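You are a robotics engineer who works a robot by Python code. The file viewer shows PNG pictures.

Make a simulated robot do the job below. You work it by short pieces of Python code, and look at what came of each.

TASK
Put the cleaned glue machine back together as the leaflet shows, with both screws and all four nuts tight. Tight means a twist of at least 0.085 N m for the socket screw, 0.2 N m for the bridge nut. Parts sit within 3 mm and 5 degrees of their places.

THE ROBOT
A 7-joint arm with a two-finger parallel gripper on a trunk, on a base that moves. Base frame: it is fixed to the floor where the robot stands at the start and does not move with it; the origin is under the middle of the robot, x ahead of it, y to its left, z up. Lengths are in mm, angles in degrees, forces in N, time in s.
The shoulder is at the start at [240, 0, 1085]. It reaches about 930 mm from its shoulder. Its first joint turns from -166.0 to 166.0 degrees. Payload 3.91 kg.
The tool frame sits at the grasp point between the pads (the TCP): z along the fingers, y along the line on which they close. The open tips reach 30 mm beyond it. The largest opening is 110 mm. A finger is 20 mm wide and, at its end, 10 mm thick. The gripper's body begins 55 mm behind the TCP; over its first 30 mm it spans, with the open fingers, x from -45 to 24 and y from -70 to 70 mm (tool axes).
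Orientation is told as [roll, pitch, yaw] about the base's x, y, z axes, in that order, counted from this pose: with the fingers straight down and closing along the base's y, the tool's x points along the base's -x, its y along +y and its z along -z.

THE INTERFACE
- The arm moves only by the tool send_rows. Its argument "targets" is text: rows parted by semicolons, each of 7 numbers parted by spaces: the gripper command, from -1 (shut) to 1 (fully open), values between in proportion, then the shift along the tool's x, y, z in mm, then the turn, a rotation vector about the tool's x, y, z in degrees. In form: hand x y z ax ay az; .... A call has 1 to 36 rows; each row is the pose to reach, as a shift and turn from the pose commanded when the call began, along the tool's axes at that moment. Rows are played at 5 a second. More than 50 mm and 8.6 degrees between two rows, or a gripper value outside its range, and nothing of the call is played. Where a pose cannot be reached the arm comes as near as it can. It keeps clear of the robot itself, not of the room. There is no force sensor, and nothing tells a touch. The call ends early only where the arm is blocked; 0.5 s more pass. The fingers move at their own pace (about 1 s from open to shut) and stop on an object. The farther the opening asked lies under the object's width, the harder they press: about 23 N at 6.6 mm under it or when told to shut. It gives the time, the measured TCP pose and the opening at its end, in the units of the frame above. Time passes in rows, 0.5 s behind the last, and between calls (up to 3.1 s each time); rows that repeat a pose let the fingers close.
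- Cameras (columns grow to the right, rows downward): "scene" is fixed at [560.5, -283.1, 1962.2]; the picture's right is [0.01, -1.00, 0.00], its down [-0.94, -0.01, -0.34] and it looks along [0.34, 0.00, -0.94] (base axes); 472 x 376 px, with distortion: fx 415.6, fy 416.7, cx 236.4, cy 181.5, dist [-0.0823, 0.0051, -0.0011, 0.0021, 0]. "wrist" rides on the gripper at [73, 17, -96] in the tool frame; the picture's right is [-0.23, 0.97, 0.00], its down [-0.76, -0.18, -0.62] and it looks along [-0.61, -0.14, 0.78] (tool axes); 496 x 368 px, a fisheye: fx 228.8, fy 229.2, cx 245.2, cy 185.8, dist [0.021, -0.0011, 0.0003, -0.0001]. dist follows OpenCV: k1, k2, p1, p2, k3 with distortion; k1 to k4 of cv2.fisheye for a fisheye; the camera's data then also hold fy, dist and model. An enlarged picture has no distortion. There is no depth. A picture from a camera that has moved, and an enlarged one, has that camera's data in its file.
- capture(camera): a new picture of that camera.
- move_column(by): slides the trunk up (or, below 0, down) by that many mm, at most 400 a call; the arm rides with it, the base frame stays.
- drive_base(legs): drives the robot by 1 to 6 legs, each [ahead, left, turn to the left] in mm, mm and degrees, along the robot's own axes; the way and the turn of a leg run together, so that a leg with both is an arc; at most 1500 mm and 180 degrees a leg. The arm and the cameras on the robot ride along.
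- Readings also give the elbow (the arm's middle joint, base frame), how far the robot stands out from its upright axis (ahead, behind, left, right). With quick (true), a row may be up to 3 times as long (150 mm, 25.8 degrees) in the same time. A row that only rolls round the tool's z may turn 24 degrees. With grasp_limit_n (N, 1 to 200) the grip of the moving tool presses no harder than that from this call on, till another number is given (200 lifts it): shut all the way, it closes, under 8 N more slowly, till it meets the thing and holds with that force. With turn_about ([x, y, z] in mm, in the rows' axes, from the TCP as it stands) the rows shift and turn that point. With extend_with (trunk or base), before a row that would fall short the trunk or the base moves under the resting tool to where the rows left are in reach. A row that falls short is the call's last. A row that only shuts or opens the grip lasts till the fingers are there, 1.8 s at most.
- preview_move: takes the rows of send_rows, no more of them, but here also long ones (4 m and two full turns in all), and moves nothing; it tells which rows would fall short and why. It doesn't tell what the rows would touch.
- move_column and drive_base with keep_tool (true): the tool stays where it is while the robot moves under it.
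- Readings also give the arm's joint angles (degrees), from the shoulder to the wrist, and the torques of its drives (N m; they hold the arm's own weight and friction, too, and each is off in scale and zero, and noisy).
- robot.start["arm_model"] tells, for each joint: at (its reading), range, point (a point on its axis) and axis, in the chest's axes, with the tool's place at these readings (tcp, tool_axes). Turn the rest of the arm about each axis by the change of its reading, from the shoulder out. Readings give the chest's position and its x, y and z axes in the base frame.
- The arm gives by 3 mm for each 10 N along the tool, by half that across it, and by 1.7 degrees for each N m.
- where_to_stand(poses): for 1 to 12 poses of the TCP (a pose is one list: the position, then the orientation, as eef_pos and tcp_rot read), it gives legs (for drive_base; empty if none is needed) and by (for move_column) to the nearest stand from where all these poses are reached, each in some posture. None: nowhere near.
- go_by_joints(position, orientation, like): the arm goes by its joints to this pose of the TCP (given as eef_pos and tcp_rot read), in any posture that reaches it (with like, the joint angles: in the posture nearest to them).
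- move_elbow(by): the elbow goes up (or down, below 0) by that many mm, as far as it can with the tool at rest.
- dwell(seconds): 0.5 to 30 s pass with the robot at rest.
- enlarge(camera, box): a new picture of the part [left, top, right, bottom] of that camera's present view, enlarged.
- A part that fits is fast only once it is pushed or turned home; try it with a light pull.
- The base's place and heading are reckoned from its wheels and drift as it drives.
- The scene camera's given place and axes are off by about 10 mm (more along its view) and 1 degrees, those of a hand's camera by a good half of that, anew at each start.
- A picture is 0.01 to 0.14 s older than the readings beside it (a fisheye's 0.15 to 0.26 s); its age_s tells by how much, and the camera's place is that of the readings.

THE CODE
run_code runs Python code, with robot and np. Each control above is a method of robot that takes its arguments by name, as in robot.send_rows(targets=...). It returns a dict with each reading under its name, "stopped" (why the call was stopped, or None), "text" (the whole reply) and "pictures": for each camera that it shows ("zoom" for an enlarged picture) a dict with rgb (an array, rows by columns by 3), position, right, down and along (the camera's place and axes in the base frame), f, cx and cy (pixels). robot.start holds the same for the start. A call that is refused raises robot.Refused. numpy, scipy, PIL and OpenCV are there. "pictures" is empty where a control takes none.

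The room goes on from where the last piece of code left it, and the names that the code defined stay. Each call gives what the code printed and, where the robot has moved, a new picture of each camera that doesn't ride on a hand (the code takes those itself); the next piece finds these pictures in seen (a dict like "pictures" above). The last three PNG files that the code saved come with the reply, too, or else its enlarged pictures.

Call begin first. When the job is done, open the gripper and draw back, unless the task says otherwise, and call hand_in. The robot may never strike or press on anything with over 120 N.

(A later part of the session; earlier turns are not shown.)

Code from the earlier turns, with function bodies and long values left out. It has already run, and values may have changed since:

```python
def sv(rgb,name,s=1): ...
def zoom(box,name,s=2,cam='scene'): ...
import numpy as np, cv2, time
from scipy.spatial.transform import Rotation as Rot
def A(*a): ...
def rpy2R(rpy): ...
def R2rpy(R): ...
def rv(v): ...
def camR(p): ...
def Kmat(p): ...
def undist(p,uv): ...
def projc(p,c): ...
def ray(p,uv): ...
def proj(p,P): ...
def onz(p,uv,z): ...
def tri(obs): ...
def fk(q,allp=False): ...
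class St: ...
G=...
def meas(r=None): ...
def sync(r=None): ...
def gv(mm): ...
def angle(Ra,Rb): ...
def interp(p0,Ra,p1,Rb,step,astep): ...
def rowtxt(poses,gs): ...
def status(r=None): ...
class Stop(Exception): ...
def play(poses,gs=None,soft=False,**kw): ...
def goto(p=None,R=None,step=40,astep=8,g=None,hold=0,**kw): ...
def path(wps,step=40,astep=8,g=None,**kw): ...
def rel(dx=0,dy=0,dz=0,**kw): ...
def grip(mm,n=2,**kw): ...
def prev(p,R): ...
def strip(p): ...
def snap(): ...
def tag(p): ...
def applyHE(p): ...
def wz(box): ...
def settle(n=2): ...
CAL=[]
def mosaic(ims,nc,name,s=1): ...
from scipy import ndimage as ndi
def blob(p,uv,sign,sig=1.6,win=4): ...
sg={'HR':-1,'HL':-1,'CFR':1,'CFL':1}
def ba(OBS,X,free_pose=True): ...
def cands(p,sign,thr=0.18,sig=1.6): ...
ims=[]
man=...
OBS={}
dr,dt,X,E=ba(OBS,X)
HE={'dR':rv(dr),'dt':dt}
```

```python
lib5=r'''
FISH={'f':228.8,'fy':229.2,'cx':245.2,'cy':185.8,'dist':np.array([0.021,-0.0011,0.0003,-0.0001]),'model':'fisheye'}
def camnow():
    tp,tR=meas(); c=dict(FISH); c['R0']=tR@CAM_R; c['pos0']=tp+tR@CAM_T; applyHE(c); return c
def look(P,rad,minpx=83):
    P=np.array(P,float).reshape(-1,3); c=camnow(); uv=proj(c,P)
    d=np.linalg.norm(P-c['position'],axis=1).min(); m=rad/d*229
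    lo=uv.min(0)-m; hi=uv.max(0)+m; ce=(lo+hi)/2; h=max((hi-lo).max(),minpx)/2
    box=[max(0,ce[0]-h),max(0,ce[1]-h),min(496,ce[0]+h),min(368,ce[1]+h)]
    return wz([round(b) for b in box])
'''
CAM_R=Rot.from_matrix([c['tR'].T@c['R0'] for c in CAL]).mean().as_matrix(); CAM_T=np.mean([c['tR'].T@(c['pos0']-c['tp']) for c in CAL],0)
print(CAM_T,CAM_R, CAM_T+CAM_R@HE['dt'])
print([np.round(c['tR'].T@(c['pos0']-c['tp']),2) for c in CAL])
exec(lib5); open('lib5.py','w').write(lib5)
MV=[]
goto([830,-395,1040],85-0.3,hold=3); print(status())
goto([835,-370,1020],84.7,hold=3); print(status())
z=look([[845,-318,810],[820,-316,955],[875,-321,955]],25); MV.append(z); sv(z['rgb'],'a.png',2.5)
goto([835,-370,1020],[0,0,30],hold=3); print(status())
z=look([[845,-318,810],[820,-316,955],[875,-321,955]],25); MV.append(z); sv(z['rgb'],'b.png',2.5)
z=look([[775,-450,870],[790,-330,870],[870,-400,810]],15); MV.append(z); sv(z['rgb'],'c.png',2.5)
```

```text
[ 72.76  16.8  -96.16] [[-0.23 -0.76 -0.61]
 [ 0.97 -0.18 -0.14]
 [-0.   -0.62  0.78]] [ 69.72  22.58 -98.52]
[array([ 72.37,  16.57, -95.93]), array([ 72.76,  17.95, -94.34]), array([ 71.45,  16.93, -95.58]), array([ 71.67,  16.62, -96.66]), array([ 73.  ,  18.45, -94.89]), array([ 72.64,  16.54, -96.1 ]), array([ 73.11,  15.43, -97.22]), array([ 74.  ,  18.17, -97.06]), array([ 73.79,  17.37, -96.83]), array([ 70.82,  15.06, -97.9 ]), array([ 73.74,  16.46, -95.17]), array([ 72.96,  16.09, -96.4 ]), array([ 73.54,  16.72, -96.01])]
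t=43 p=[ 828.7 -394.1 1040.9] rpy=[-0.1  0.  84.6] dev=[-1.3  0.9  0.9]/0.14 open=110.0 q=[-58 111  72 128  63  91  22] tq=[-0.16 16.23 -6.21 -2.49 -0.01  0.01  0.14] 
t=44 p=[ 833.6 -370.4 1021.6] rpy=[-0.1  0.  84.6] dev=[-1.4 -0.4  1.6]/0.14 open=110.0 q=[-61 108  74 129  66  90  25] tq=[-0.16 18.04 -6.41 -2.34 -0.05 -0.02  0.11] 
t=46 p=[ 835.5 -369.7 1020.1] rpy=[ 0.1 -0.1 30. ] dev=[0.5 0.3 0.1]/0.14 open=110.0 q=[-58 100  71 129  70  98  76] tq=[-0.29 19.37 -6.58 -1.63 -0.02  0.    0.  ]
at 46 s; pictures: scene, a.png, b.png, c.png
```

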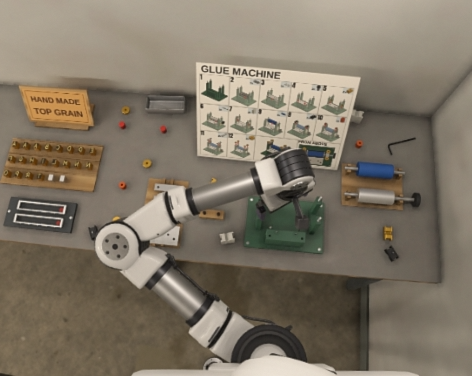

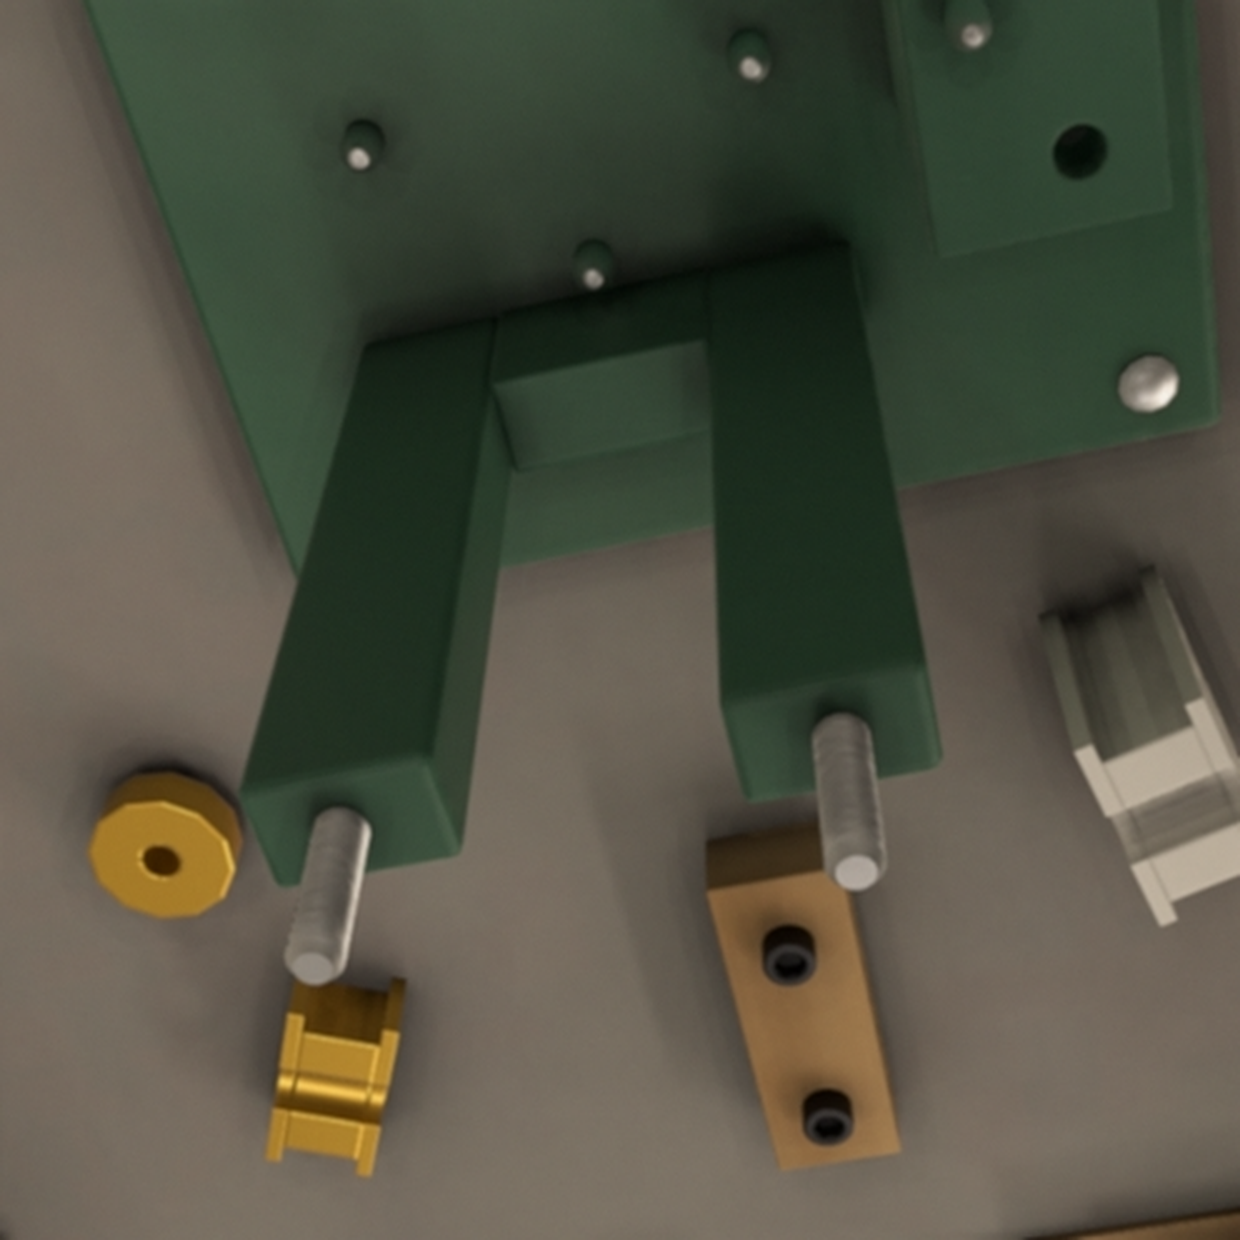

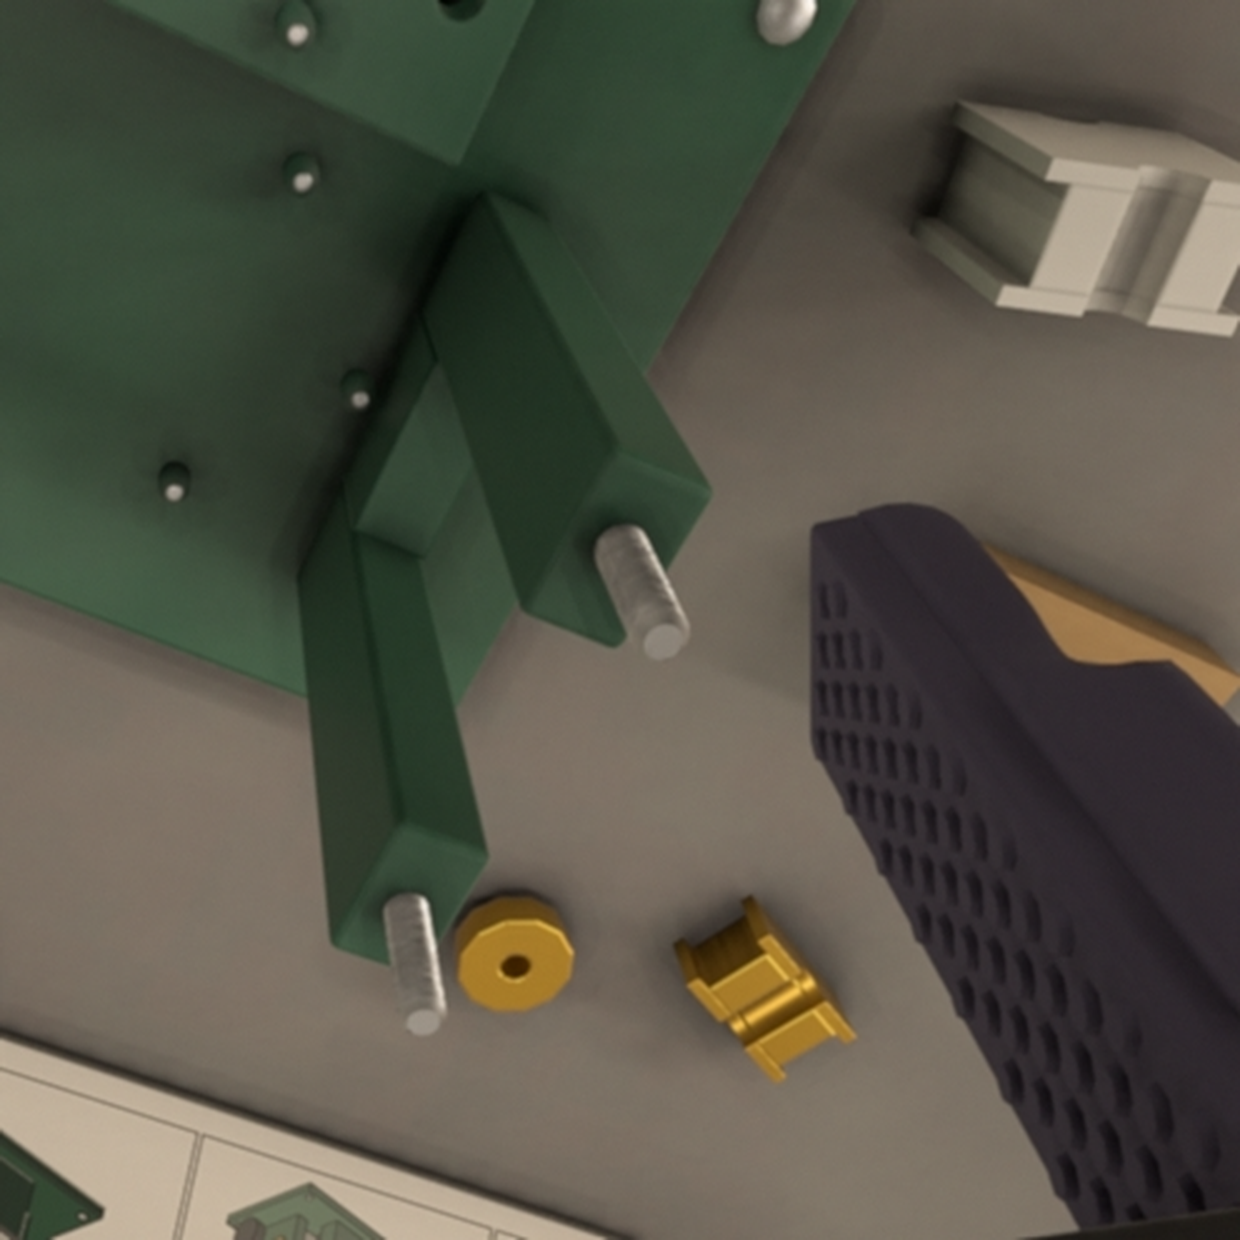

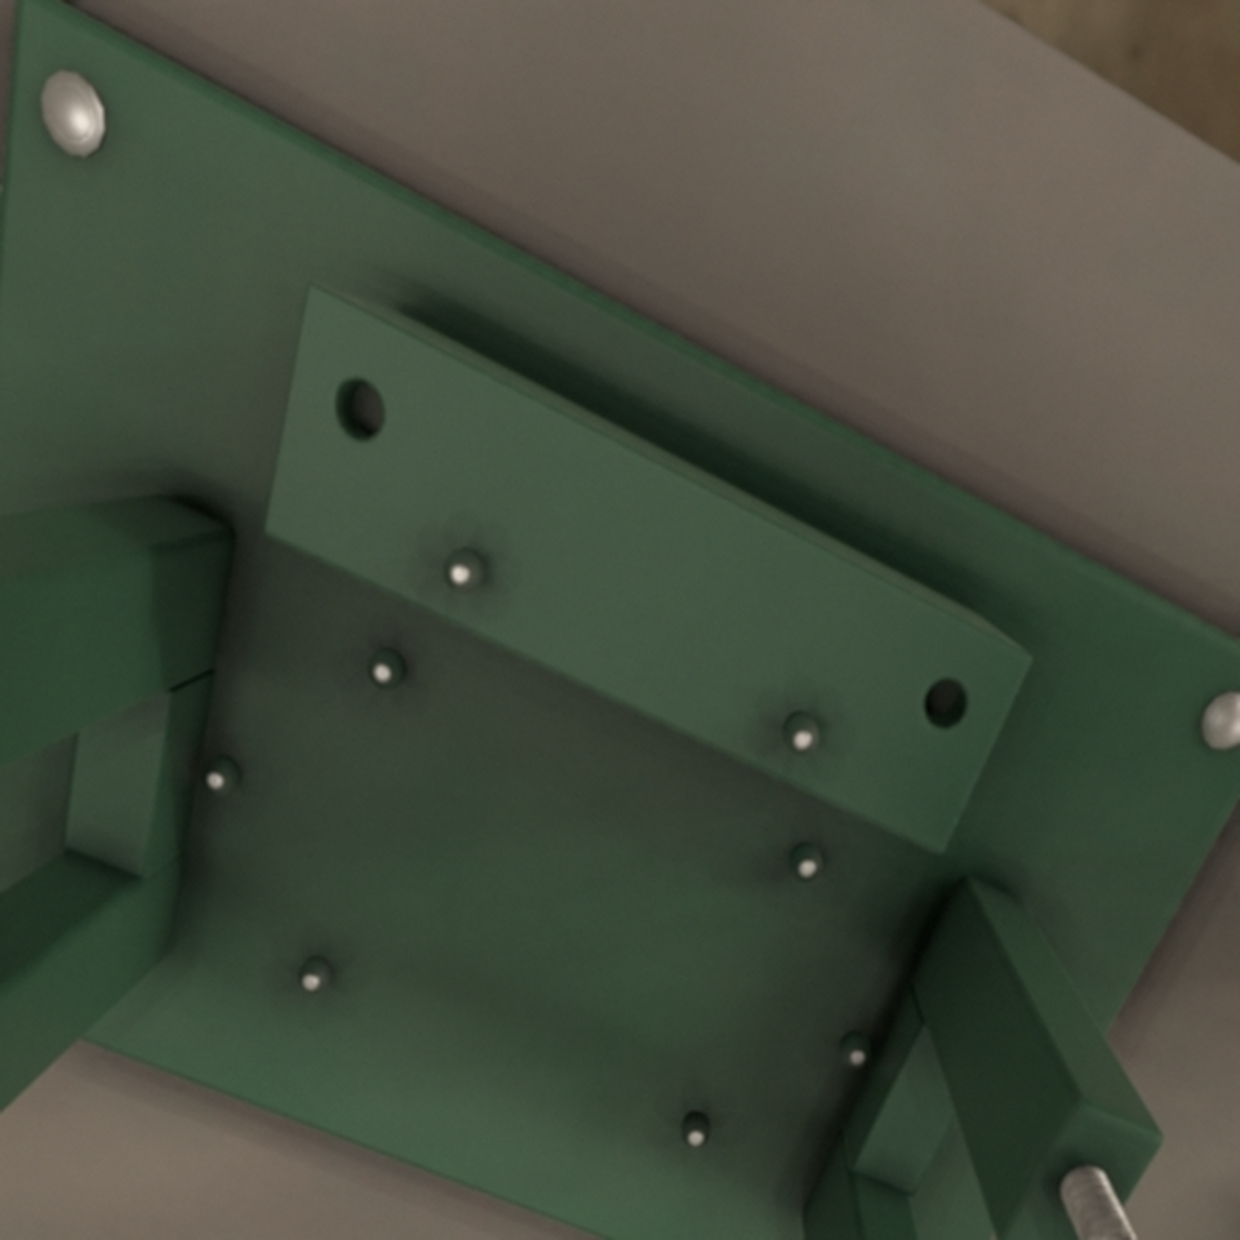

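```python
for c in CAL+MV:
    tR=c['R0']@CAM_R.T; tp=c['pos0']-tR@CAM_T
    print('cam-cmd',tp-c['cp'],np.degrees(Rot.from_matrix(tR@c['cR'].T).as_rotvec()),' read-cmd',c['tp']-c['cp'],np.degrees(Rot.from_matrix(c['tR']@c['cR'].T).as_rotvec()))
for i in range(4):
    print(snap()['pos0'])
for i in range(3):
    rel(dx=0.5,hold=2); c=snap(); tR=c['R0']@CAM_R.T; tp=c['pos0']-tR@CAM_T; print(tp-G.p, c['tp']-G.p)
```

```text
cam-cmd [ 3.14  0.55 -0.53] [-0.1   0.08 -0.09]  read-cmd [ 2.9  0.8 -0.2] [-0.1   0.01 -0.1 ]
cam-cmd [ 0.67  0.61 -2.99] [-0.15  0.04 -0.01]  read-cmd [ 1.3 -0.5 -1.3] [-0.09  0.01 -0.06]
cam-cmd [ 0.96 -0.88  0.46] [-0.03 -0.06 -0.14]  read-cmd [-0.5 -0.8  0.6] [-0.1   0.01 -0.03]
cam-cmd [-0.35 -1.   -0.17] [-0.01  0.01 -0.12]  read-cmd [-1.5 -1.  -0.7] [-0.  -0.  -0.2]
cam-cmd [ 0.93  2.15 -0.37] [-0.1  -0.08 -0.09]  read-cmd [1.  0.1 0.2] [-0.11 -0.09 -0.1 ]
cam-cmd [ 0.28  0.68 -0.37] [ 0.15  0.06 -0.07]  read-cmd [ 0.5  0.8 -0.2] [0.02 0.14 0.1 ]
cam-cmd [-0.31  0.69  0.31] [ 0.21  0.14 -0.14]  read-cmd [-1.   1.7 -0.9] [ 0.09  0.21 -0.2 ]
cam-cmd [-1.77  0.14 -0.38] [ 0.28 -0.07  0.13]  read-cmd [-0.5  1.3 -1.3] [0.31 0.07 0.1 ]
cam-cmd [ 0.45 -0.2   0.41] [ 0.15 -0.02 -0.02]  read-cmd [ 0.3  0.8 -0.4] [ 0.06 -0.08  0.  ]
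cam-cmd [-1.63  1.02  1.31] [ 0.04 -0.04 -0.06]  read-cmd [ 0.1 -0.9 -0.4] [ 0.   0.  -0.1]
cam-cmd [ 1.13 -0.3  -1.2 ] [-0.05  0.17  0.03]  read-cmd [ 0.3  0.8 -0.6] [-0.03  0.19  0.05]
cam-cmd [ 0.84  0.6  -0.41] [ 0.26 -0.01  0.19]  read-cmd [ 0.6  1.2 -0.6] [0.22 0.01 0.15]
cam-cmd [-0.07 -0.87 -0.52] [-0.04  0.01  0.14]  read-cmd [ 0.9 -1.  -0.4] [-0.11 -0.09  0.12]
cam-cmd [-1.14  1.03  1.67] [-0.18 -0.13  0.08]  read-cmd [-1.4 -0.4  1.6] [-0.01 -0.1  -0.1 ]
cam-cmd [ 1.11  0.35 -0.41] [ 0.08 -0.09  0.14]  read-cmd [0.5 0.3 0.1] [ 0.14 -0.04  0.  ]
cam-cmd [ 1.11  0.35 -0.41] [ 0.08 -0.09  0.14]  read-cmd [0.5 0.3 0.1] [ 0.14 -0.04  0.  ]
[ 764.6 -391.8 1115.6]
[ 764.6 -391.8 1115.6]
[ 764.6 -391.8 1115.6]
[ 764.6 -391.8 1115.6]
[ 0.59  0.37 -0.4 ] [0.  0.3 0.1]
[-0.16  1.09 -0.23] [-0.9  0.7  0. ]
[-0.55  0.1   0.25] [-1.2  0.3 -1.3]
at 49 s; pictures: scene
```

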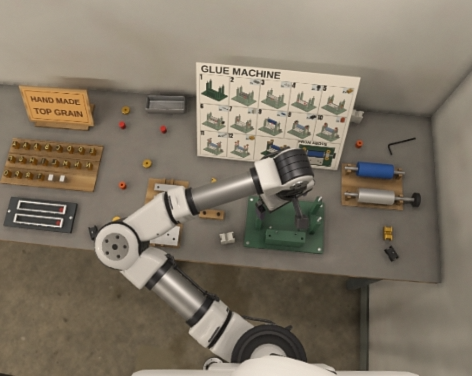

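```python
def px(U,s=2.5): return (np.array(U,float)+0.5)/s-0.5
pts={'Bpost_bi':((244,793),(333,943)),'Bpost_fi':((428,757),(404,823)),'Bpost_fo':((460,852),(487,857)),
'Fpost_bi':((722,700),(523,607)),'Fpost_fi':((922,660),(615,452)),'Fpost_fo':((942,763),(712,493)),'Fpost_bo':((749,801),(618,647)),
'studB':((313,968),(423,1021)),'studF':((856,872),(662,641)),'sill_bi':((493,386),(357,527)),'sill_fi':((706,341),(436,362)),'sill_bo':((515,471),(421,555)),
'botB':((365,346),(299,580)),'botF':((850,243),(487,196)),'pinB':((359,157),(174,491)),'pinS':((593,278),(360,399)),'pinF':((751,67),(303,181)),'pinP':((972,34),(297,32)),
'pedcorner':((938,257),(458,164)),'nutD':((160,860),(515,966)),'CFL':((1149,383),(787,16))}
Rm=rv([0,0,-5.3]); mid=(X['HR']+X['HL'])/2
for k,(a,b) in pts.items():
    P,e=tri([(MV[0],px(a)),(MV[1],px(b))]); print(k,P,(P-mid)@Rm,e)
for k in X: print(k,(X[k]-mid)@Rm)
```

```text
Bpost_bi [ 884.83 -330.21  935.42] [97.81 68.08 66.29] [0.02 0.02]
Bpost_fi [ 865.46 -327.74  934.19] [78.29 68.75 65.06] [0.08 0.08]
Bpost_fo [ 866.29 -316.27  935.44] [78.06 80.25 66.31] [0.11 0.11]
Fpost_bi [ 834.47 -325.23  934.24] [47.21 68.39 65.11] [0.12 0.12]
Fpost_fi [ 814.46 -323.59  934.83] [27.13 68.18 65.7 ] [0.31 0.31]
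Fpost_fo [ 815.25 -311.69  935.62] [26.82 80.1  66.49] [0.22 0.22]
Fpost_bo [ 835.32 -313.    935.03] [46.93 80.65 65.89] [0.01 0.01]
studB [ 876.78 -323.2   959.08] [89.15 74.32 89.95] [0.03 0.03]
studF [ 824.04 -318.61  959.37] [36.21 74.02 90.24] [0.09 0.09]
sill_bi [ 864.51 -327.72  842.42] [ 77.35  68.69 -26.71] [0.03 0.03]
sill_fi [ 834.75 -326.01  845.33] [ 47.55  67.64 -23.8 ] [0.12 0.12]
sill_bo [ 865.45 -315.94  844.12] [ 77.19  80.5  -25.01] [0.21 0.21]
botB [ 885.58 -329.7   818.67] [ 98.51  68.66 -50.46] [0.42 0.42]
botF [ 814.36 -322.82  819.53] [ 26.96  68.93 -49.6 ] [0.67 0.67]
pinB [ 873.99 -357.16  825.51] [ 89.51  40.25 -43.62] [0.18 0.18]
pinS [ 849.27 -331.74  825.75] [ 62.54  63.28 -43.38] [0.18 0.18]
pinF [ 820.26 -352.2   825.93] [ 35.54  40.22 -43.2 ] [0.2 0.2]
pinP [ 794.15 -364.74  883.42] [10.71 25.32 14.29] [0.02 0.02]
pedcorner [ 803.02 -339.2   874.76] [17.18 51.58  5.63] [0.13 0.13]
nutD [ 954.35 -256.05  820.65] [160.18 148.35 -48.48] [0.25 0.25]
CFL [ 777.69 -289.39  819.81] [-12.64  98.83 -49.32] [0.52 0.52]
HR [ -0.08 -43.02   0.38]
HL [ 0.08 43.02 -0.38]
CFR [-13.04 -99.82 -58.64]
CFL [-13.19 100.85 -58.48]
CBL [115.87 101.05 -62.05]
CBR [112.55 -99.62 -56.25]
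at 49 s; pictures: none, as the robot has not moved
```

```python
lib6=r'''
from scipy import ndimage as ndi
def _emb(a,b,c,ax):
    a,b,c=np.broadcast_arrays(np.asarray(a,float),np.asarray(b,float),np.asarray(c,float))
    return np.stack({'z':(a,b,c),'y':(a,c,b),'x':(c,a,b)}[ax],-1)
class Mdl:
    def __init__(s): s.seg=[]; s.cir=[]; s.sil=[]; s.sol=[]
    def line(s,a,b): s.seg.append((a,b)); return s
    def prism(s,poly,ax,lo,hi,sharp=None,edges=True,ends=(1,1)):
        p=np.array(poly,float); L=_emb(p[:,0],p[:,1],lo,ax); H=_emb(p[:,0],p[:,1],hi,ax); n=len(p)
        if edges:
            for i in range(n):
                j=(i+1)%n
                if ends[0]: s.seg.append((L[i],L[j]))
                if ends[1]: s.seg.append((H[i],H[j]))
                if sharp is None or sharp[i]: s.seg.append((L[i],H[i]))
        s.sol.append((p,ax,lo,hi)); return s
    def box(s,x0,x1,y0,y1,z0,z1,edges=True,ends=(1,1)):
        return s.prism([(x0,y0),(x1,y0),(x1,y1),(x0,y1)],'z',z0,z1,None,edges,ends)
    def circ(s,a,b,c,r,ax='z'): s.cir.append((a,b,c,r,ax)); return s
    def cyl(s,a,b,r,lo,hi,ax='z',ends=(1,1),sil=True):
        if ends[0]: s.circ(a,b,lo,r,ax)
        if ends[1]: s.circ(a,b,hi,r,ax)
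        if sil: s.sil.append((a,b,r,lo,hi,ax))
        t=np.arange(16)*np.pi/8
        s.sol.append((np.c_[a+0.97*r*np.cos(t),b+0.97*r*np.sin(t)],ax,lo,hi)); return s
    def counts(s,ds):
        S=np.array(s.seg,float).reshape(-1,2,3); n=np.clip(np.round(np.linalg.norm(S[:,1]-S[:,0],axis=1)/ds),1,30).astype(int)
        idx=np.repeat(np.arange(len(n)),n); t=np.concatenate([(np.arange(k)+0.5)/k for k in n]) if len(n) else np.zeros(0)
        return idx,t,[int(np.clip(2*np.pi*c[3]/ds*1.5,14,48)) for c in s.cir],[int(np.clip(abs(c[4]-c[3])/ds,2,30)) for c in s.sil]
    def samples(s,cnt,cam):
        idx,t,nc,ns=cnt; S=np.array(s.seg,float).reshape(-1,2,3); D=S[idx,1]-S[idx,0]
        P=[S[idx,0]+D*t[:,None]]; T=[D]
        for (a,b,c,r,ax),n in zip(s.cir,nc):
            u=np.arange(n)*2*np.pi/n; P.append(_emb(a+r*np.cos(u),b+r*np.sin(u),c,ax)); T.append(_emb(-np.sin(u),np.cos(u),0,ax))
        for (a,b,r,lo,hi,ax),n in zip(s.sil,ns):
            c2={'z':cam[[0,1]],'y':cam[[0,2]],'x':cam[[1,2]]}[ax]-A(a,b); d=np.linalg.norm(c2); ph=np.arctan2(c2[1],c2[0]); al=np.arccos(min(1,r/max(d,1e-6)))
            h=lo+(hi-lo)*(np.arange(n)+0.5)/n
            for u in (ph+al,ph-al):
                P.append(_emb(a+r*np.cos(u),b+r*np.sin(u),h,ax)); T.append(_emb(0,0,np.ones(n),ax))
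        P=np.concatenate(P); T=np.concatenate(T); return P,T/np.maximum(np.linalg.norm(T,axis=1,keepdims=True),1e-9)
    def hides(s,cam,P,eps=0.5):
        hid=np.zeros(len(P),bool); D=cam-P; Ln=np.linalg.norm(D,axis=1); D=D/Ln[:,None]
        for poly,ax,lo,hi in s.sol:
            o={'z':[0,1,2],'y':[0,2,1],'x':[1,2,0]}[ax]; p=P[:,o]; d=D[:,o]; lo,hi=min(lo,hi),max(lo,hi)
            a=poly; b=np.roll(poly,-1,0); e=b-a
            with np.errstate(divide='ignore',invalid='ignore'):
                den=d[:,None,0]*e[None,:,1]-d[:,None,1]*e[None,:,0]; w0=a[None,:,0]-p[:,None,0]; w1=a[None,:,1]-p[:,None,1]
                t=(w0*e[None,:,1]-w1*e[None,:,0])/den; u=(w0*d[:,None,1]-w1*d[:,None,0])/den; h=p[:,None,2]+t*d[:,None,2]
                hid|=((t>eps)&(t<Ln[:,None])&(u>=0)&(u<=1)&(h>lo)&(h<hi)).any(1)
                for zc in (lo,hi):
                    t=(zc-p[:,2])/d[:,2]; q=p[:,:2]+t[:,None]*d[:,:2]
                    c=((a[None,:,1]>q[:,None,1])!=(b[None,:,1]>q[:,None,1]))&(q[:,None,0]<a[None,:,0]+(q[:,None,1]-a[None,:,1])*e[None,:,0]/e[None,:,1])
                    hid|=(c.sum(1)%2==1)&(t>eps)&(t<Ln)
        return hid
def pose6(d,pre=''):
    return A(d[pre+'x'],d[pre+'y'],d[pre+'z']),Rot.from_euler('xyz',[d.get(pre+'rx',0),d.get(pre+'ry',0),d[pre+'yaw']],degrees=True).as_matrix()
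def toolpose(c):
    R=camR(c)@HE['dR'].T@CAM_R.T; return c['position']-R@(CAM_T+CAM_R@HE['dt']),R
def handmdl(op,mg=1.5):
    m=Mdl()
    for s in (1,-1):
        m.prism([(s*(op/2-0.2),30+mg),(s*(op/2+11+mg),30+mg),(s*(op/2+16+mg),5),(s*(op/2+24+mg),0),(s*(op/2+26+mg),-55),(s*(op/2-0.2),-55)],'x',-10-mg,10+mg)
    m.box(-45,24+mg,-85,85,-85,-55+mg); return m
def gradimg(c):
    if '_g' not in c: c['_g']=cv2.GaussianBlur(np.sqrt(c['rgb'].astype(np.float32)+4),(0,0),0.8)
    return c['_g']
def search(c,uv,n,w):
    g=gradimg(c); s=np.arange(-w-1,w+1.01,0.5); t=np.c_[-n[:,1],n[:,0]]; acc=0
    for k in (-1.5,0,1.5):
        q=uv[:,None,:]+s[None,:,None]*n[:,None,:]+k*t[:,None,:]
        acc=acc+cv2.remap(g,q[...,0].astype(np.float32),q[...,1].astype(np.float32),cv2.INTER_CUBIC,borderMode=cv2.BORDER_REPLICATE)/3
    d=np.sqrt(((acc[:,2:]-acc[:,:-2])**2).mean(2)); ss=s[1:-1]
    pk=np.zeros_like(d,bool); pk[:,1:-1]=(d[:,1:-1]>=d[:,:-2])&(d[:,1:-1]>d[:,2:])
    sc=np.where(pk,np.sqrt(d)*np.exp(-0.5*(ss/(w*0.9))**2),0); j=np.clip(sc.argmax(1),1,len(ss)-2); i=np.arange(len(uv))
    a,b,cc=d[i,j-1],d[i,j],d[i,j+1]; off=ss[j]+0.5*np.clip((a-cc)/(2*(a-2*b+cc)-1e-9),-.5,.5)
    return off,np.where(sc.max(1)>0,b,0)
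def visible(c,m,t,R,Pw,occ=(),hand=True):
    cam=c['position']; hid=m.hides(R.T@(cam-t),(Pw-t)@R)
    for (m2,t2,R2) in occ: hid|=m2.hides(R2.T@(cam-t2),(Pw-t2)@R2)
    if hand and 'open' in c:
        tp,tR=toolpose(c); hid|=handmdl(c['open']).hides(tR.T@(cam-tp),(Pw-tp)@tR)
    pc=(Pw-cam)@camR(c); uv=projc(c,pc); H,W=c['rgb'].shape[:2]
    ok=~hid&(pc[:,2]>5)&(uv[:,0]>3)&(uv[:,0]<W-4)&(uv[:,1]>3)&(uv[:,1]<H-4)
    return ok,uv
def draw(c,objs,name=None,s=2.5,ds=1.2,occ=(),hand=True,col=None):
    im=cv2.resize(c['rgb'],None,fx=s,fy=s,interpolation=cv2.INTER_CUBIC)
    cols=col or [(255,0,255),(0,255,255),(255,255,0),(255,60,0)]
    for k,(m,t,R) in enumerate(objs):
        P,T=m.samples(m.counts(ds),R.T@(c['position']-t)); Pw=P@R.T+t
        ok,uv=visible(c,m,t,R,Pw,list(occ)+[o for j,o in enumerate(objs) if j!=k],hand)
        for u,v in (uv[ok]+0.5)*s-0.5: cv2.circle(im,(int(round(u*8)),int(round(v*8))),8,cols[k%len(cols)],-1,cv2.LINE_AA,3)
    if name: sv(im,name)
    return im
def obj(fn,d): t,R=pose6(d); return fn(d),t,R
def moved(c,e):
    """camera c with its pose changed by e (shift mm, turn deg about the TCP)"""
    Re=rv(e[3:6]); o=dict(c); piv=c.get('piv',c['position']); o['position']=piv+Re@(c['position']-piv)+e[:3]; o['right'],o['down'],o['along']=(Re@camR(c)).T; return o
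def fit(fn,d,free,pics,wins=(3,2,1,0.6,0.6),ds=2.5,prior=None,camsig=None,he=False,occ=(),thr=0.06,hand=True,verbose=True,groups=None,sigmm=0.25):
    """edge fit of the model fn(d) (pose in d) to pictures. wins: search widths in mm. camsig: (mm,deg) lets each view's pose go."""
    d=dict(d); d0=dict(d); free=list(free); nf=len(free); prior=prior or {}
    if groups is None:
        keys=[tuple(np.round(c.get('pos0',c['position']),3)) for c in pics]; uk=list(dict.fromkeys(keys)); groups=[uk.index(k) for k in keys]
    ng=max(groups)+1 if camsig else 0; nh=6 if he else 0; N=nf+nh+6*ng; E=np.zeros((max(groups)+1,6)); h=np.zeros(6)
    for c in pics:
        if 'tp' in c and 'piv' not in c: c['piv']=c['tp']
        gradimg(c)
    cnt=fn(d).counts(ds)
    def camof(c,e,h):
        o=dict(c); Rc=camR(c); o['position']=c['position']+Rc@h[:3]; o['right'],o['down'],o['along']=(Rc@rv(h[3:])).T; return moved(o,e)
    def pts(ob,c):
        m,t,R=ob; P,T=m.samples(cnt,R.T@(c['position']-t)); return P@R.T+t,T@R.T
    for w in wins:
        ob=obj(fn,d); obs=[obj(fn,{**d,k:d[k]+0.02}) for k in free]; Js=[];rs=[];Ws=[]; nper=[]
        for c0,gi in zip(pics,groups):
            c=camof(c0,E[gi],h); Pw,Tw=pts(ob,c); ok,uv=visible(c,*ob,Pw,occ,hand)
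            if 'mask' in c0:
                ii=np.clip(np.round(uv),0,np.array(c0['mask'].shape[::-1])-1).astype(int); ok&=c0['mask'][ii[:,1],ii[:,0]]
            if ok.sum()<4: nper.append(0); continue
            Pw,Tw,uv=Pw[ok],Tw[ok],uv[ok]; tt=proj(c,Pw+0.05*Tw)-uv; ln=np.linalg.norm(tt,axis=1); n=np.c_[-tt[:,1],tt[:,0]]/np.maximum(ln,1e-9)[:,None]
            ppm=c['f']/np.median(np.linalg.norm(Pw-c['position'],axis=1))
            off,st=search(c0,uv,n,max(2.,w*ppm)); good=(st>thr)&(ln>0.05*ppm*0.25)
            J=np.zeros((len(uv),N))
            for k,o in enumerate(obs): J[:,k]=((proj(c,pts(o,c)[0][ok])-uv)*n).sum(1)/0.02
            for k in range(6):
                e=np.zeros(6); e[k]=0.02
                if he: J[:,nf+k]=((proj(camof(c0,E[gi],h+e),Pw)-uv)*n).sum(1)/0.02
                if camsig: J[:,nf+nh+6*gi+k]=((proj(camof(c0,E[gi]+e,h),Pw)-uv)*n).sum(1)/0.02
            sg_=max(0.4,sigmm*ppm); Js.append(J[good]/sg_); rs.append(off[good]/sg_); Ws.append(np.minimum(1,st[good]/0.3)*0.3); nper.append(int(good.sum()))
        J=np.concatenate(Js); r=np.concatenate(rs); W=np.concatenate(Ws)
        pw=np.r_[[1/prior.get(k,10.)**2 for k in free],[1/25.]*(3 if he else 0),[1/.25]*(3 if he else 0),np.tile([1/camsig[0]**2]*3+[1/camsig[1]**2]*3,ng) if camsig else []]
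        cur=np.r_[[d[k]-d0[k] for k in free],h[:nh],E.ravel()[:6*ng]]; x=np.zeros(N); k0=max(1.,w/sigmm*0.4)
        for it in range(8):
            ww=W/(1+((r-J@x)/k0)**2)**2; H=J.T@(J*ww[:,None])+np.diag(pw); x=np.linalg.solve(H,J.T@(ww*r)-pw*cur)
        for k,kk in enumerate(free): d[kk]+=x[k]
        if he: h+=x[nf:nf+6]
        if camsig: E+=x[nf+nh:].reshape(-1,6)
    sd=np.sqrt(np.diag(np.linalg.inv(H))); rr=(r-J@x)
    out={'d':d,'sd':dict(zip(free,sd)),'E':E,'h':h,'hsd':sd[nf:nf+nh],'cams':[camof(c,E[g],h) for c,g in zip(pics,groups)],'med':np.median(abs(rr))*sigmm,'inl':(abs(rr)<1.5).mean(),'n':nper}
    if verbose: print(' '.join('%s=%.2f(%.2f)'%(k,d[k],out['sd'][k]) for k in free),'| med %.2f inl %.2f n %s'%(out['med'],out['inl'],nper))
    return out
def frame(d):
    m=Mdl(); g=d.get
    m.box(d['bx0'],d['bx1'],-d['by'],d['by'],-d['bt'],0)
    m.box(d['px0'],d['px1'],-d['py'],d['py'],0,d['pz'],ends=(0,1))
    for s in (1,-1):
        yc=s*d['yc']; a,b=d['xi'],d['xo']
        for q in (1,-1):
            m.box(q*a,q*b,yc-d['th']/2,yc+d['th']/2,0,d['hp'],ends=(0,1))
            m.cyl(q*d['xs'],yc,d['rs'],d['hp'],d['hs'],ends=(0,0)); m.circ(q*d['xs'],yc,d['hs'],d['rt'])
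            m.circ(q*d['tx'],s*d['ty'],d['tz'],d['tr'])
        m.circ(0,s*d['ty2'],d['tz'],d['tr'])
        m.box(-a,a,yc-d['th']/2,yc+d['th']/2,0,d['sill'],ends=(0,1))
        m.circ(d['hx'],s*d['hy'],d['pz'],d['hr']); m.circ(d['qx'],s*d['qy'],d['qz'],d['tr'])
        m.circ(d['cx0'],s*d['cy'],d['cz'],d['cr']); m.circ(d['cx1'],s*d['cy'],d['cz'],d['cr'])
    return m
'''
exec(lib6); open('lib6.py','w').write(lib6)
o=mid+Rm@A(62.5,0,0)
FD=dict(x=o[0],y=o[1],z=817,yaw=-5.3,rx=0,ry=0,bx0=-85,bx1=63,by=110,bt=8,px0=-73,px1=-45,py=52,pz=57,yc=74.4,xi=15.5,xo=35.5,th=12,hp=118,xs=26.5,rs=3,hs=142,rt=2.2,tx=27,ty=40,ty2=63,tz=8.5,tr=1.3,sill=27,hx=-62.5,hy=43,hr=3.3,qx=-52,qy=25,qz=66,cx0=-75,cx1=53,cy=99,cz=1,cr=4.5)
for c,n in zip(MV,'abc'): draw(c,[obj(frame,FD)],n+'.png',2)
```

```text
at 49 s; pictures: a.png, b.png, c.png
```

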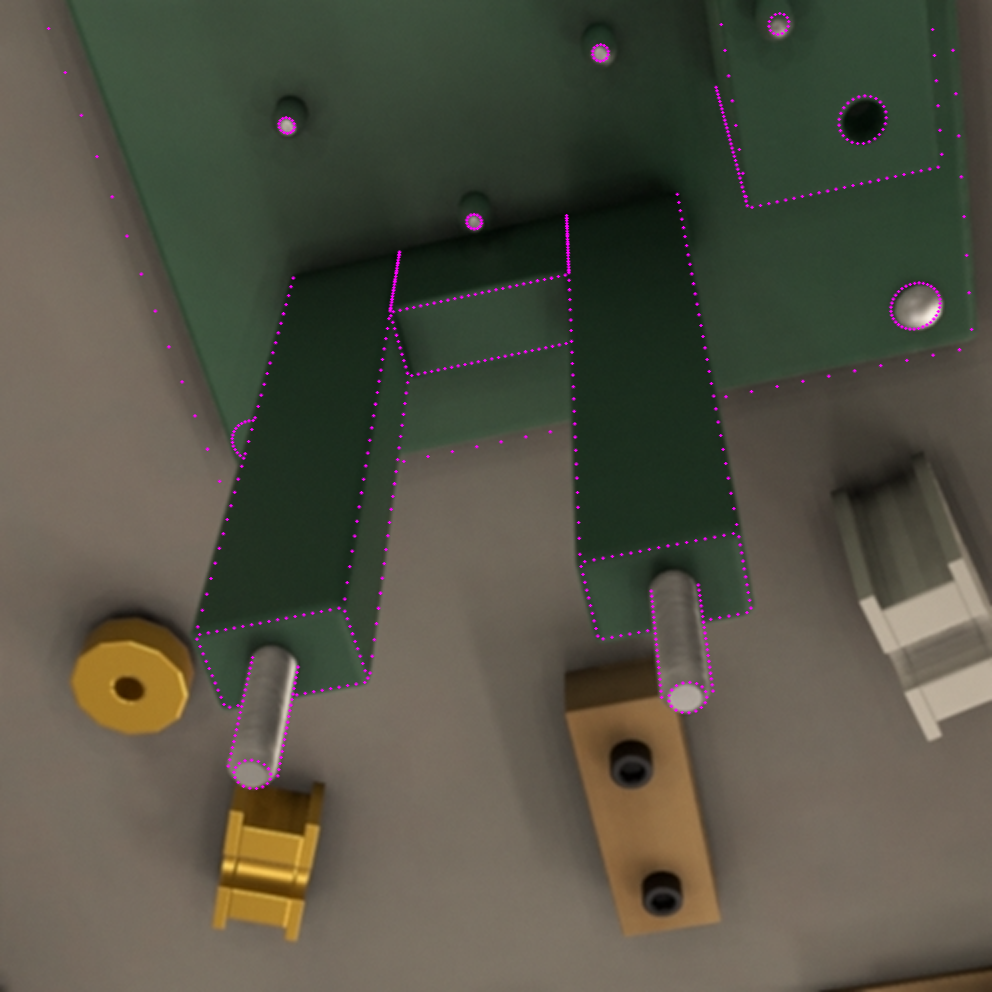

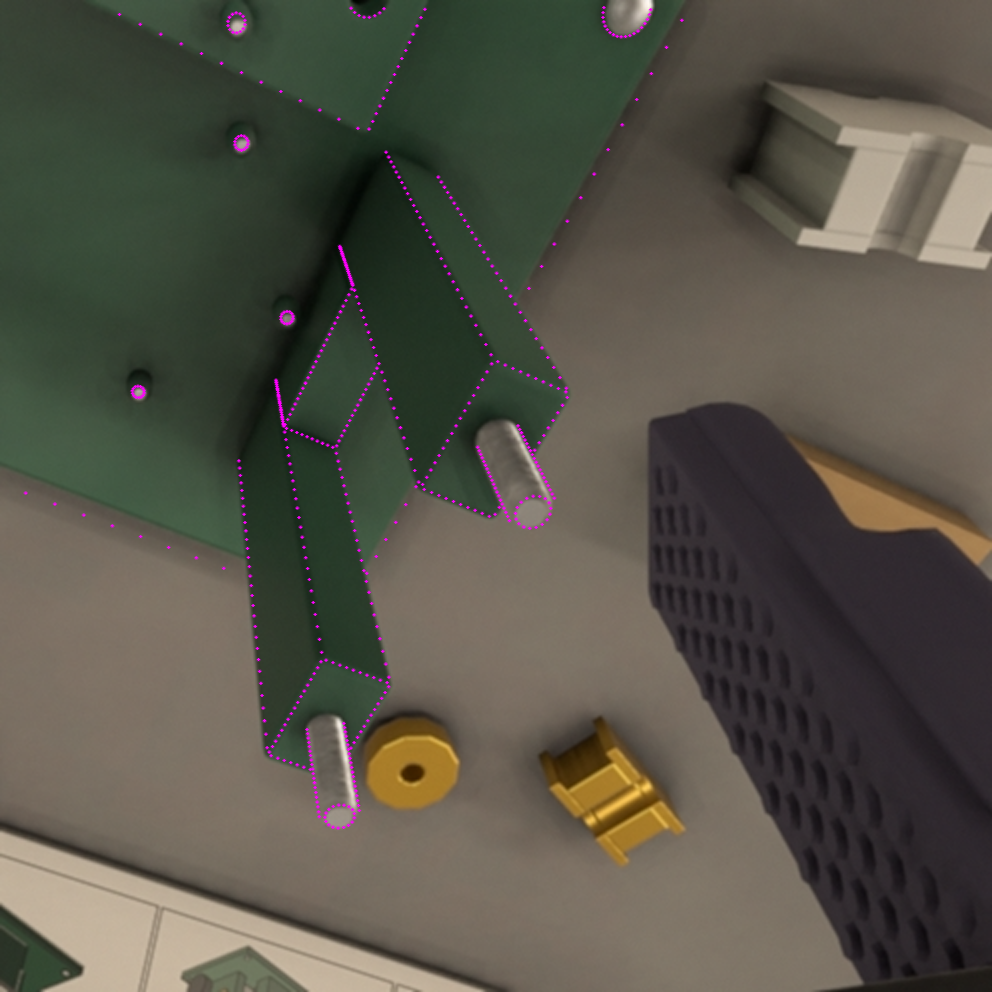

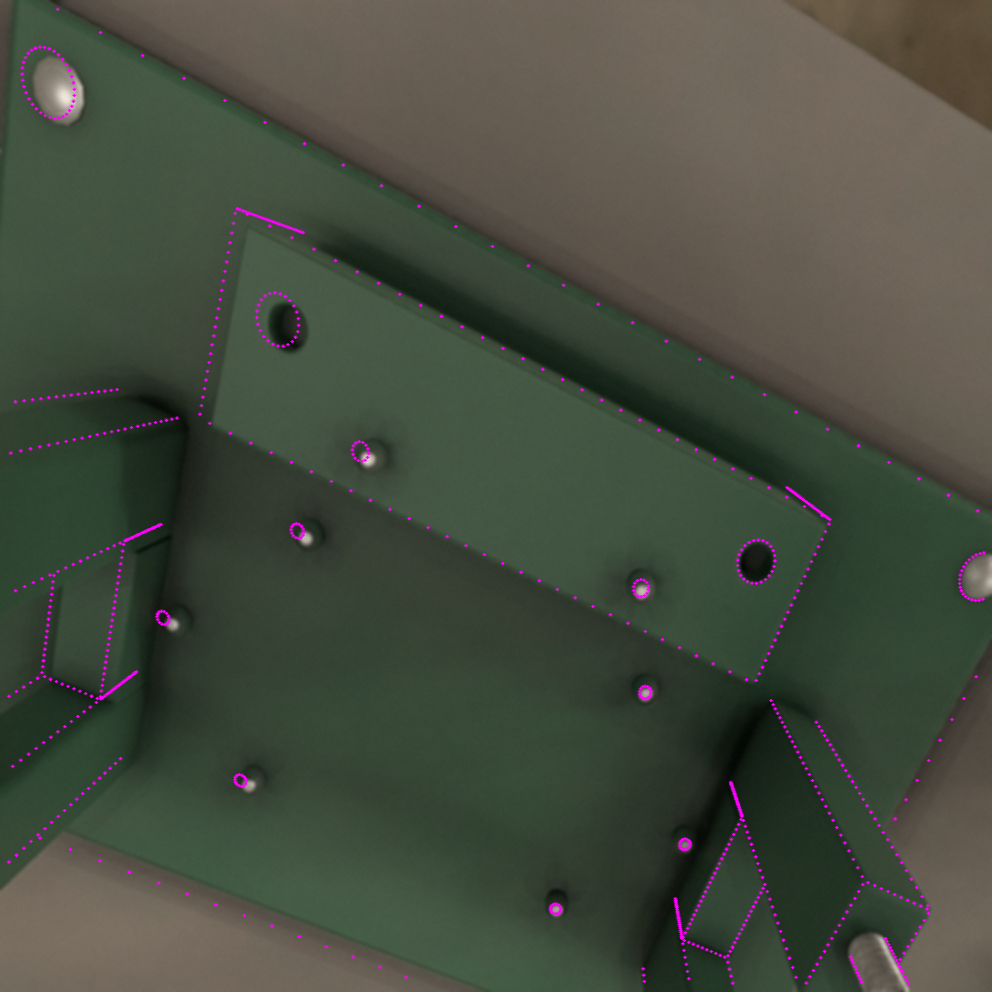

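```python
def M2W(P,d=None):
    t,R=pose6(d or FD); return np.array(P,float)@R.T+t
def W2M(P,d=None):
    t,R=pose6(d or FD); return (np.array(P,float)-t)@R
def lookbox(P,rad,minpx=83,ymax=250):
    P=np.array(P,float).reshape(-1,3); c=camnow(); uv=proj(c,P)
    d=np.linalg.norm(P-c['position'],axis=1).min(); m=rad/d*229
    lo=np.maximum(uv.min(0)-m,[60,5]); hi=np.minimum(uv.max(0)+m,[440,ymax]); ce=(lo+hi)/2; h=max((hi-lo).max(),minpx)/2
    ce=np.clip(ce,h,[496-h,368-h])
    return wz([round(b) for b in [ce[0]-h,ce[1]-h,ce[0]+h,ce[1]+h]])
views=[([840,-400,1020],[0,0,-5]),([870,-400,1020],[0,25,-5]),([800,-400,1030],[0,-10,-5]),([820,-450,1030],[-25,10,-5]),([830,-350,1030],[25,10,-5]),
([840,-420,1020],[0,0,-65]),([840,-430,1030],[-15,0,85]),([830,-360,1030],[20,0,85]),([820,-380,1020],[0,0,130]),([810,-400,1020],[0,0,175]),([830,-400,1030],[0,-15,175]),([800,-400,1030],[0,20,175]),([830,-420,1020],[0,0,215]),([850,-400,1100],[0,0,60])]
for p,o in views:
    if o[2]==215: pass
    t=prev(p,o)
    if 'every' not in t: print('skip',p,o,t[:200]); continue
    goto(p,o,hold=4); print(status())
    for s in (1,-1):
        MV.append(lookbox(M2W([[-73,s*10,57],[-73,s*55,57],[-36,s*80,140],[36,s*80,140],[36,s*30,0]]),8))
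print(len(MV)); mosaic([c['rgb'] for c in MV[3:]],7,'a.png',0.5)
```

```text
t=50 p=[ 839.5 -401.1 1019.7] rpy=[ 0.  -0.1 -4.9] dev=[-0.5 -1.1 -0.3]/0.14 open=110.0 q=[-52  99  71 127  71  99 107] tq=[-0.34 19.22 -6.46 -1.76 -0.04  0.    0.01] 
t=52 p=[ 870.5 -400.  1020.9] rpy=[ 0.1 25.  -4.9] dev=[0.5 0.  0.9]/0.11 open=110.0 q=[-44 104  82 106  53 106 118] tq=[-0.36 22.63 -7.44 -1.4  -0.39  0.18  0.04] 
t=54 p=[ 800.2 -401.3 1028.8] rpy=[  0.1 -10.   -5. ] dev=[ 0.2 -1.3 -1.2]/0.10 open=110.0 q=[-60 109  67 139  70  88 102] tq=[ 0.09 15.78 -5.71 -2.69  0.13 -0.04  0.13] 
t=56 p=[ 818.8 -450.  1028.9] rpy=[-24.9   9.9  -5.1] dev=[-1.2  0.  -1.1]/0.18 open=110.0 q=[-56  95  71 125  56  82 110] tq=[-0.4  19.34 -6.96 -1.26 -0.33 -0.25  0.05] 
t=58 p=[ 830.9 -349.6 1029.9] rpy=[24.7  9.8 -4.8] dev=[ 0.9  0.4 -0.1]/0.44 open=110.0 q=[-49 116  82 123  64 109 112] tq=[-0.04 17.6  -6.29 -2.16 -0.01  0.3   0.07] 
t=60 p=[ 839.8 -420.7 1019.7] rpy=[  0.1  -0.3 -64.9] dev=[-0.2 -0.7 -0.3]/0.33 open=110.0 q=[-48  98  70 126  72 101 164] tq=[-0.12 19.79 -6.87 -1.31  0.    0.02 -0.02] 
t=66 p=[ 839.9 -428.3 1028.6] rpy=[-14.9  -0.1  84.8] dev=[-0.1  1.7 -1.4]/0.24 open=110.0 q=[-53 108  70 134  78  88  10] tq=[-0.09 16.92 -6.22 -2.22  0.32 -0.01  0.07] 
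t=68 p=[ 830.4 -361.4 1031.5] rpy=[20.   0.1 84.9] dev=[ 0.4 -1.4  1.5]/0.14 open=110.0 q=[-55 106  77 117  53 104  28] tq=[ 0.57 18.79 -6.69 -1.92 -0.33  0.14  0.12] 
t=70 p=[ 820.3 -380.2 1018.7] rpy=[  0.2   0.1 130.1] dev=[ 0.3 -0.2 -1.3]/0.24 open=110.0 q=[-61 110  74 131  64  88 -23] tq=[-0.04 15.95 -6.21 -2.46 -0.05  0.02  0.17] 
t=72 p=[ 810.  -399.5 1019.7] rpy=[ -0.1   0.  174.9] dev=[ 0.   0.5 -0.3]/0.14 open=110.0 q=[-57 108  72 132  65  90 -73] tq=[-0.26 16.71 -6.24 -2.4   0.01 -0.02  0.16] 
t=73 p=[ 830.9 -401.  1029.7] rpy=[  0.2 -15.  174.8] dev=[ 0.9 -1.  -0.3]/0.24 open=110.0 q=[-51 108  77 119  55  98 -66] tq=[-0.15 18.42 -6.98 -1.75 -0.21  0.02  0.03] 
t=75 p=[ 798.4 -400.4 1029. ] rpy=[  0.2  20.  174.8] dev=[-1.6 -0.4 -1. ]/0.33 open=110.0 q=[-62 107  64 145  79  87 -82] tq=[ 0.31 15.55 -5.32 -3.16  0.32 -0.03  0.11] 
t=77 p=[ 829.8 -419.7 1019.1] rpy=[   0.    -0.1 -144.9] dev=[-0.2  0.3 -0.9]/0.14 open=110.0 q=[ -52  107   74  128   67   92 -114] tq=[-0.04 17.7  -6.52 -2.09  0.09  0.02  0.13] 
t=83 p=[ 850.4 -399.7 1098.9] rpy=[ 0.   0.2 59.9] dev=[ 0.4  0.3 -1.1]/0.22 open=110.0 q=[-51 106  63 118  62 104  45] tq=[ 0.19 19.17 -6.7  -2.16 -0.02 -0.03  0.06] 
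31
at 83 s; pictures: scene, a.png
```

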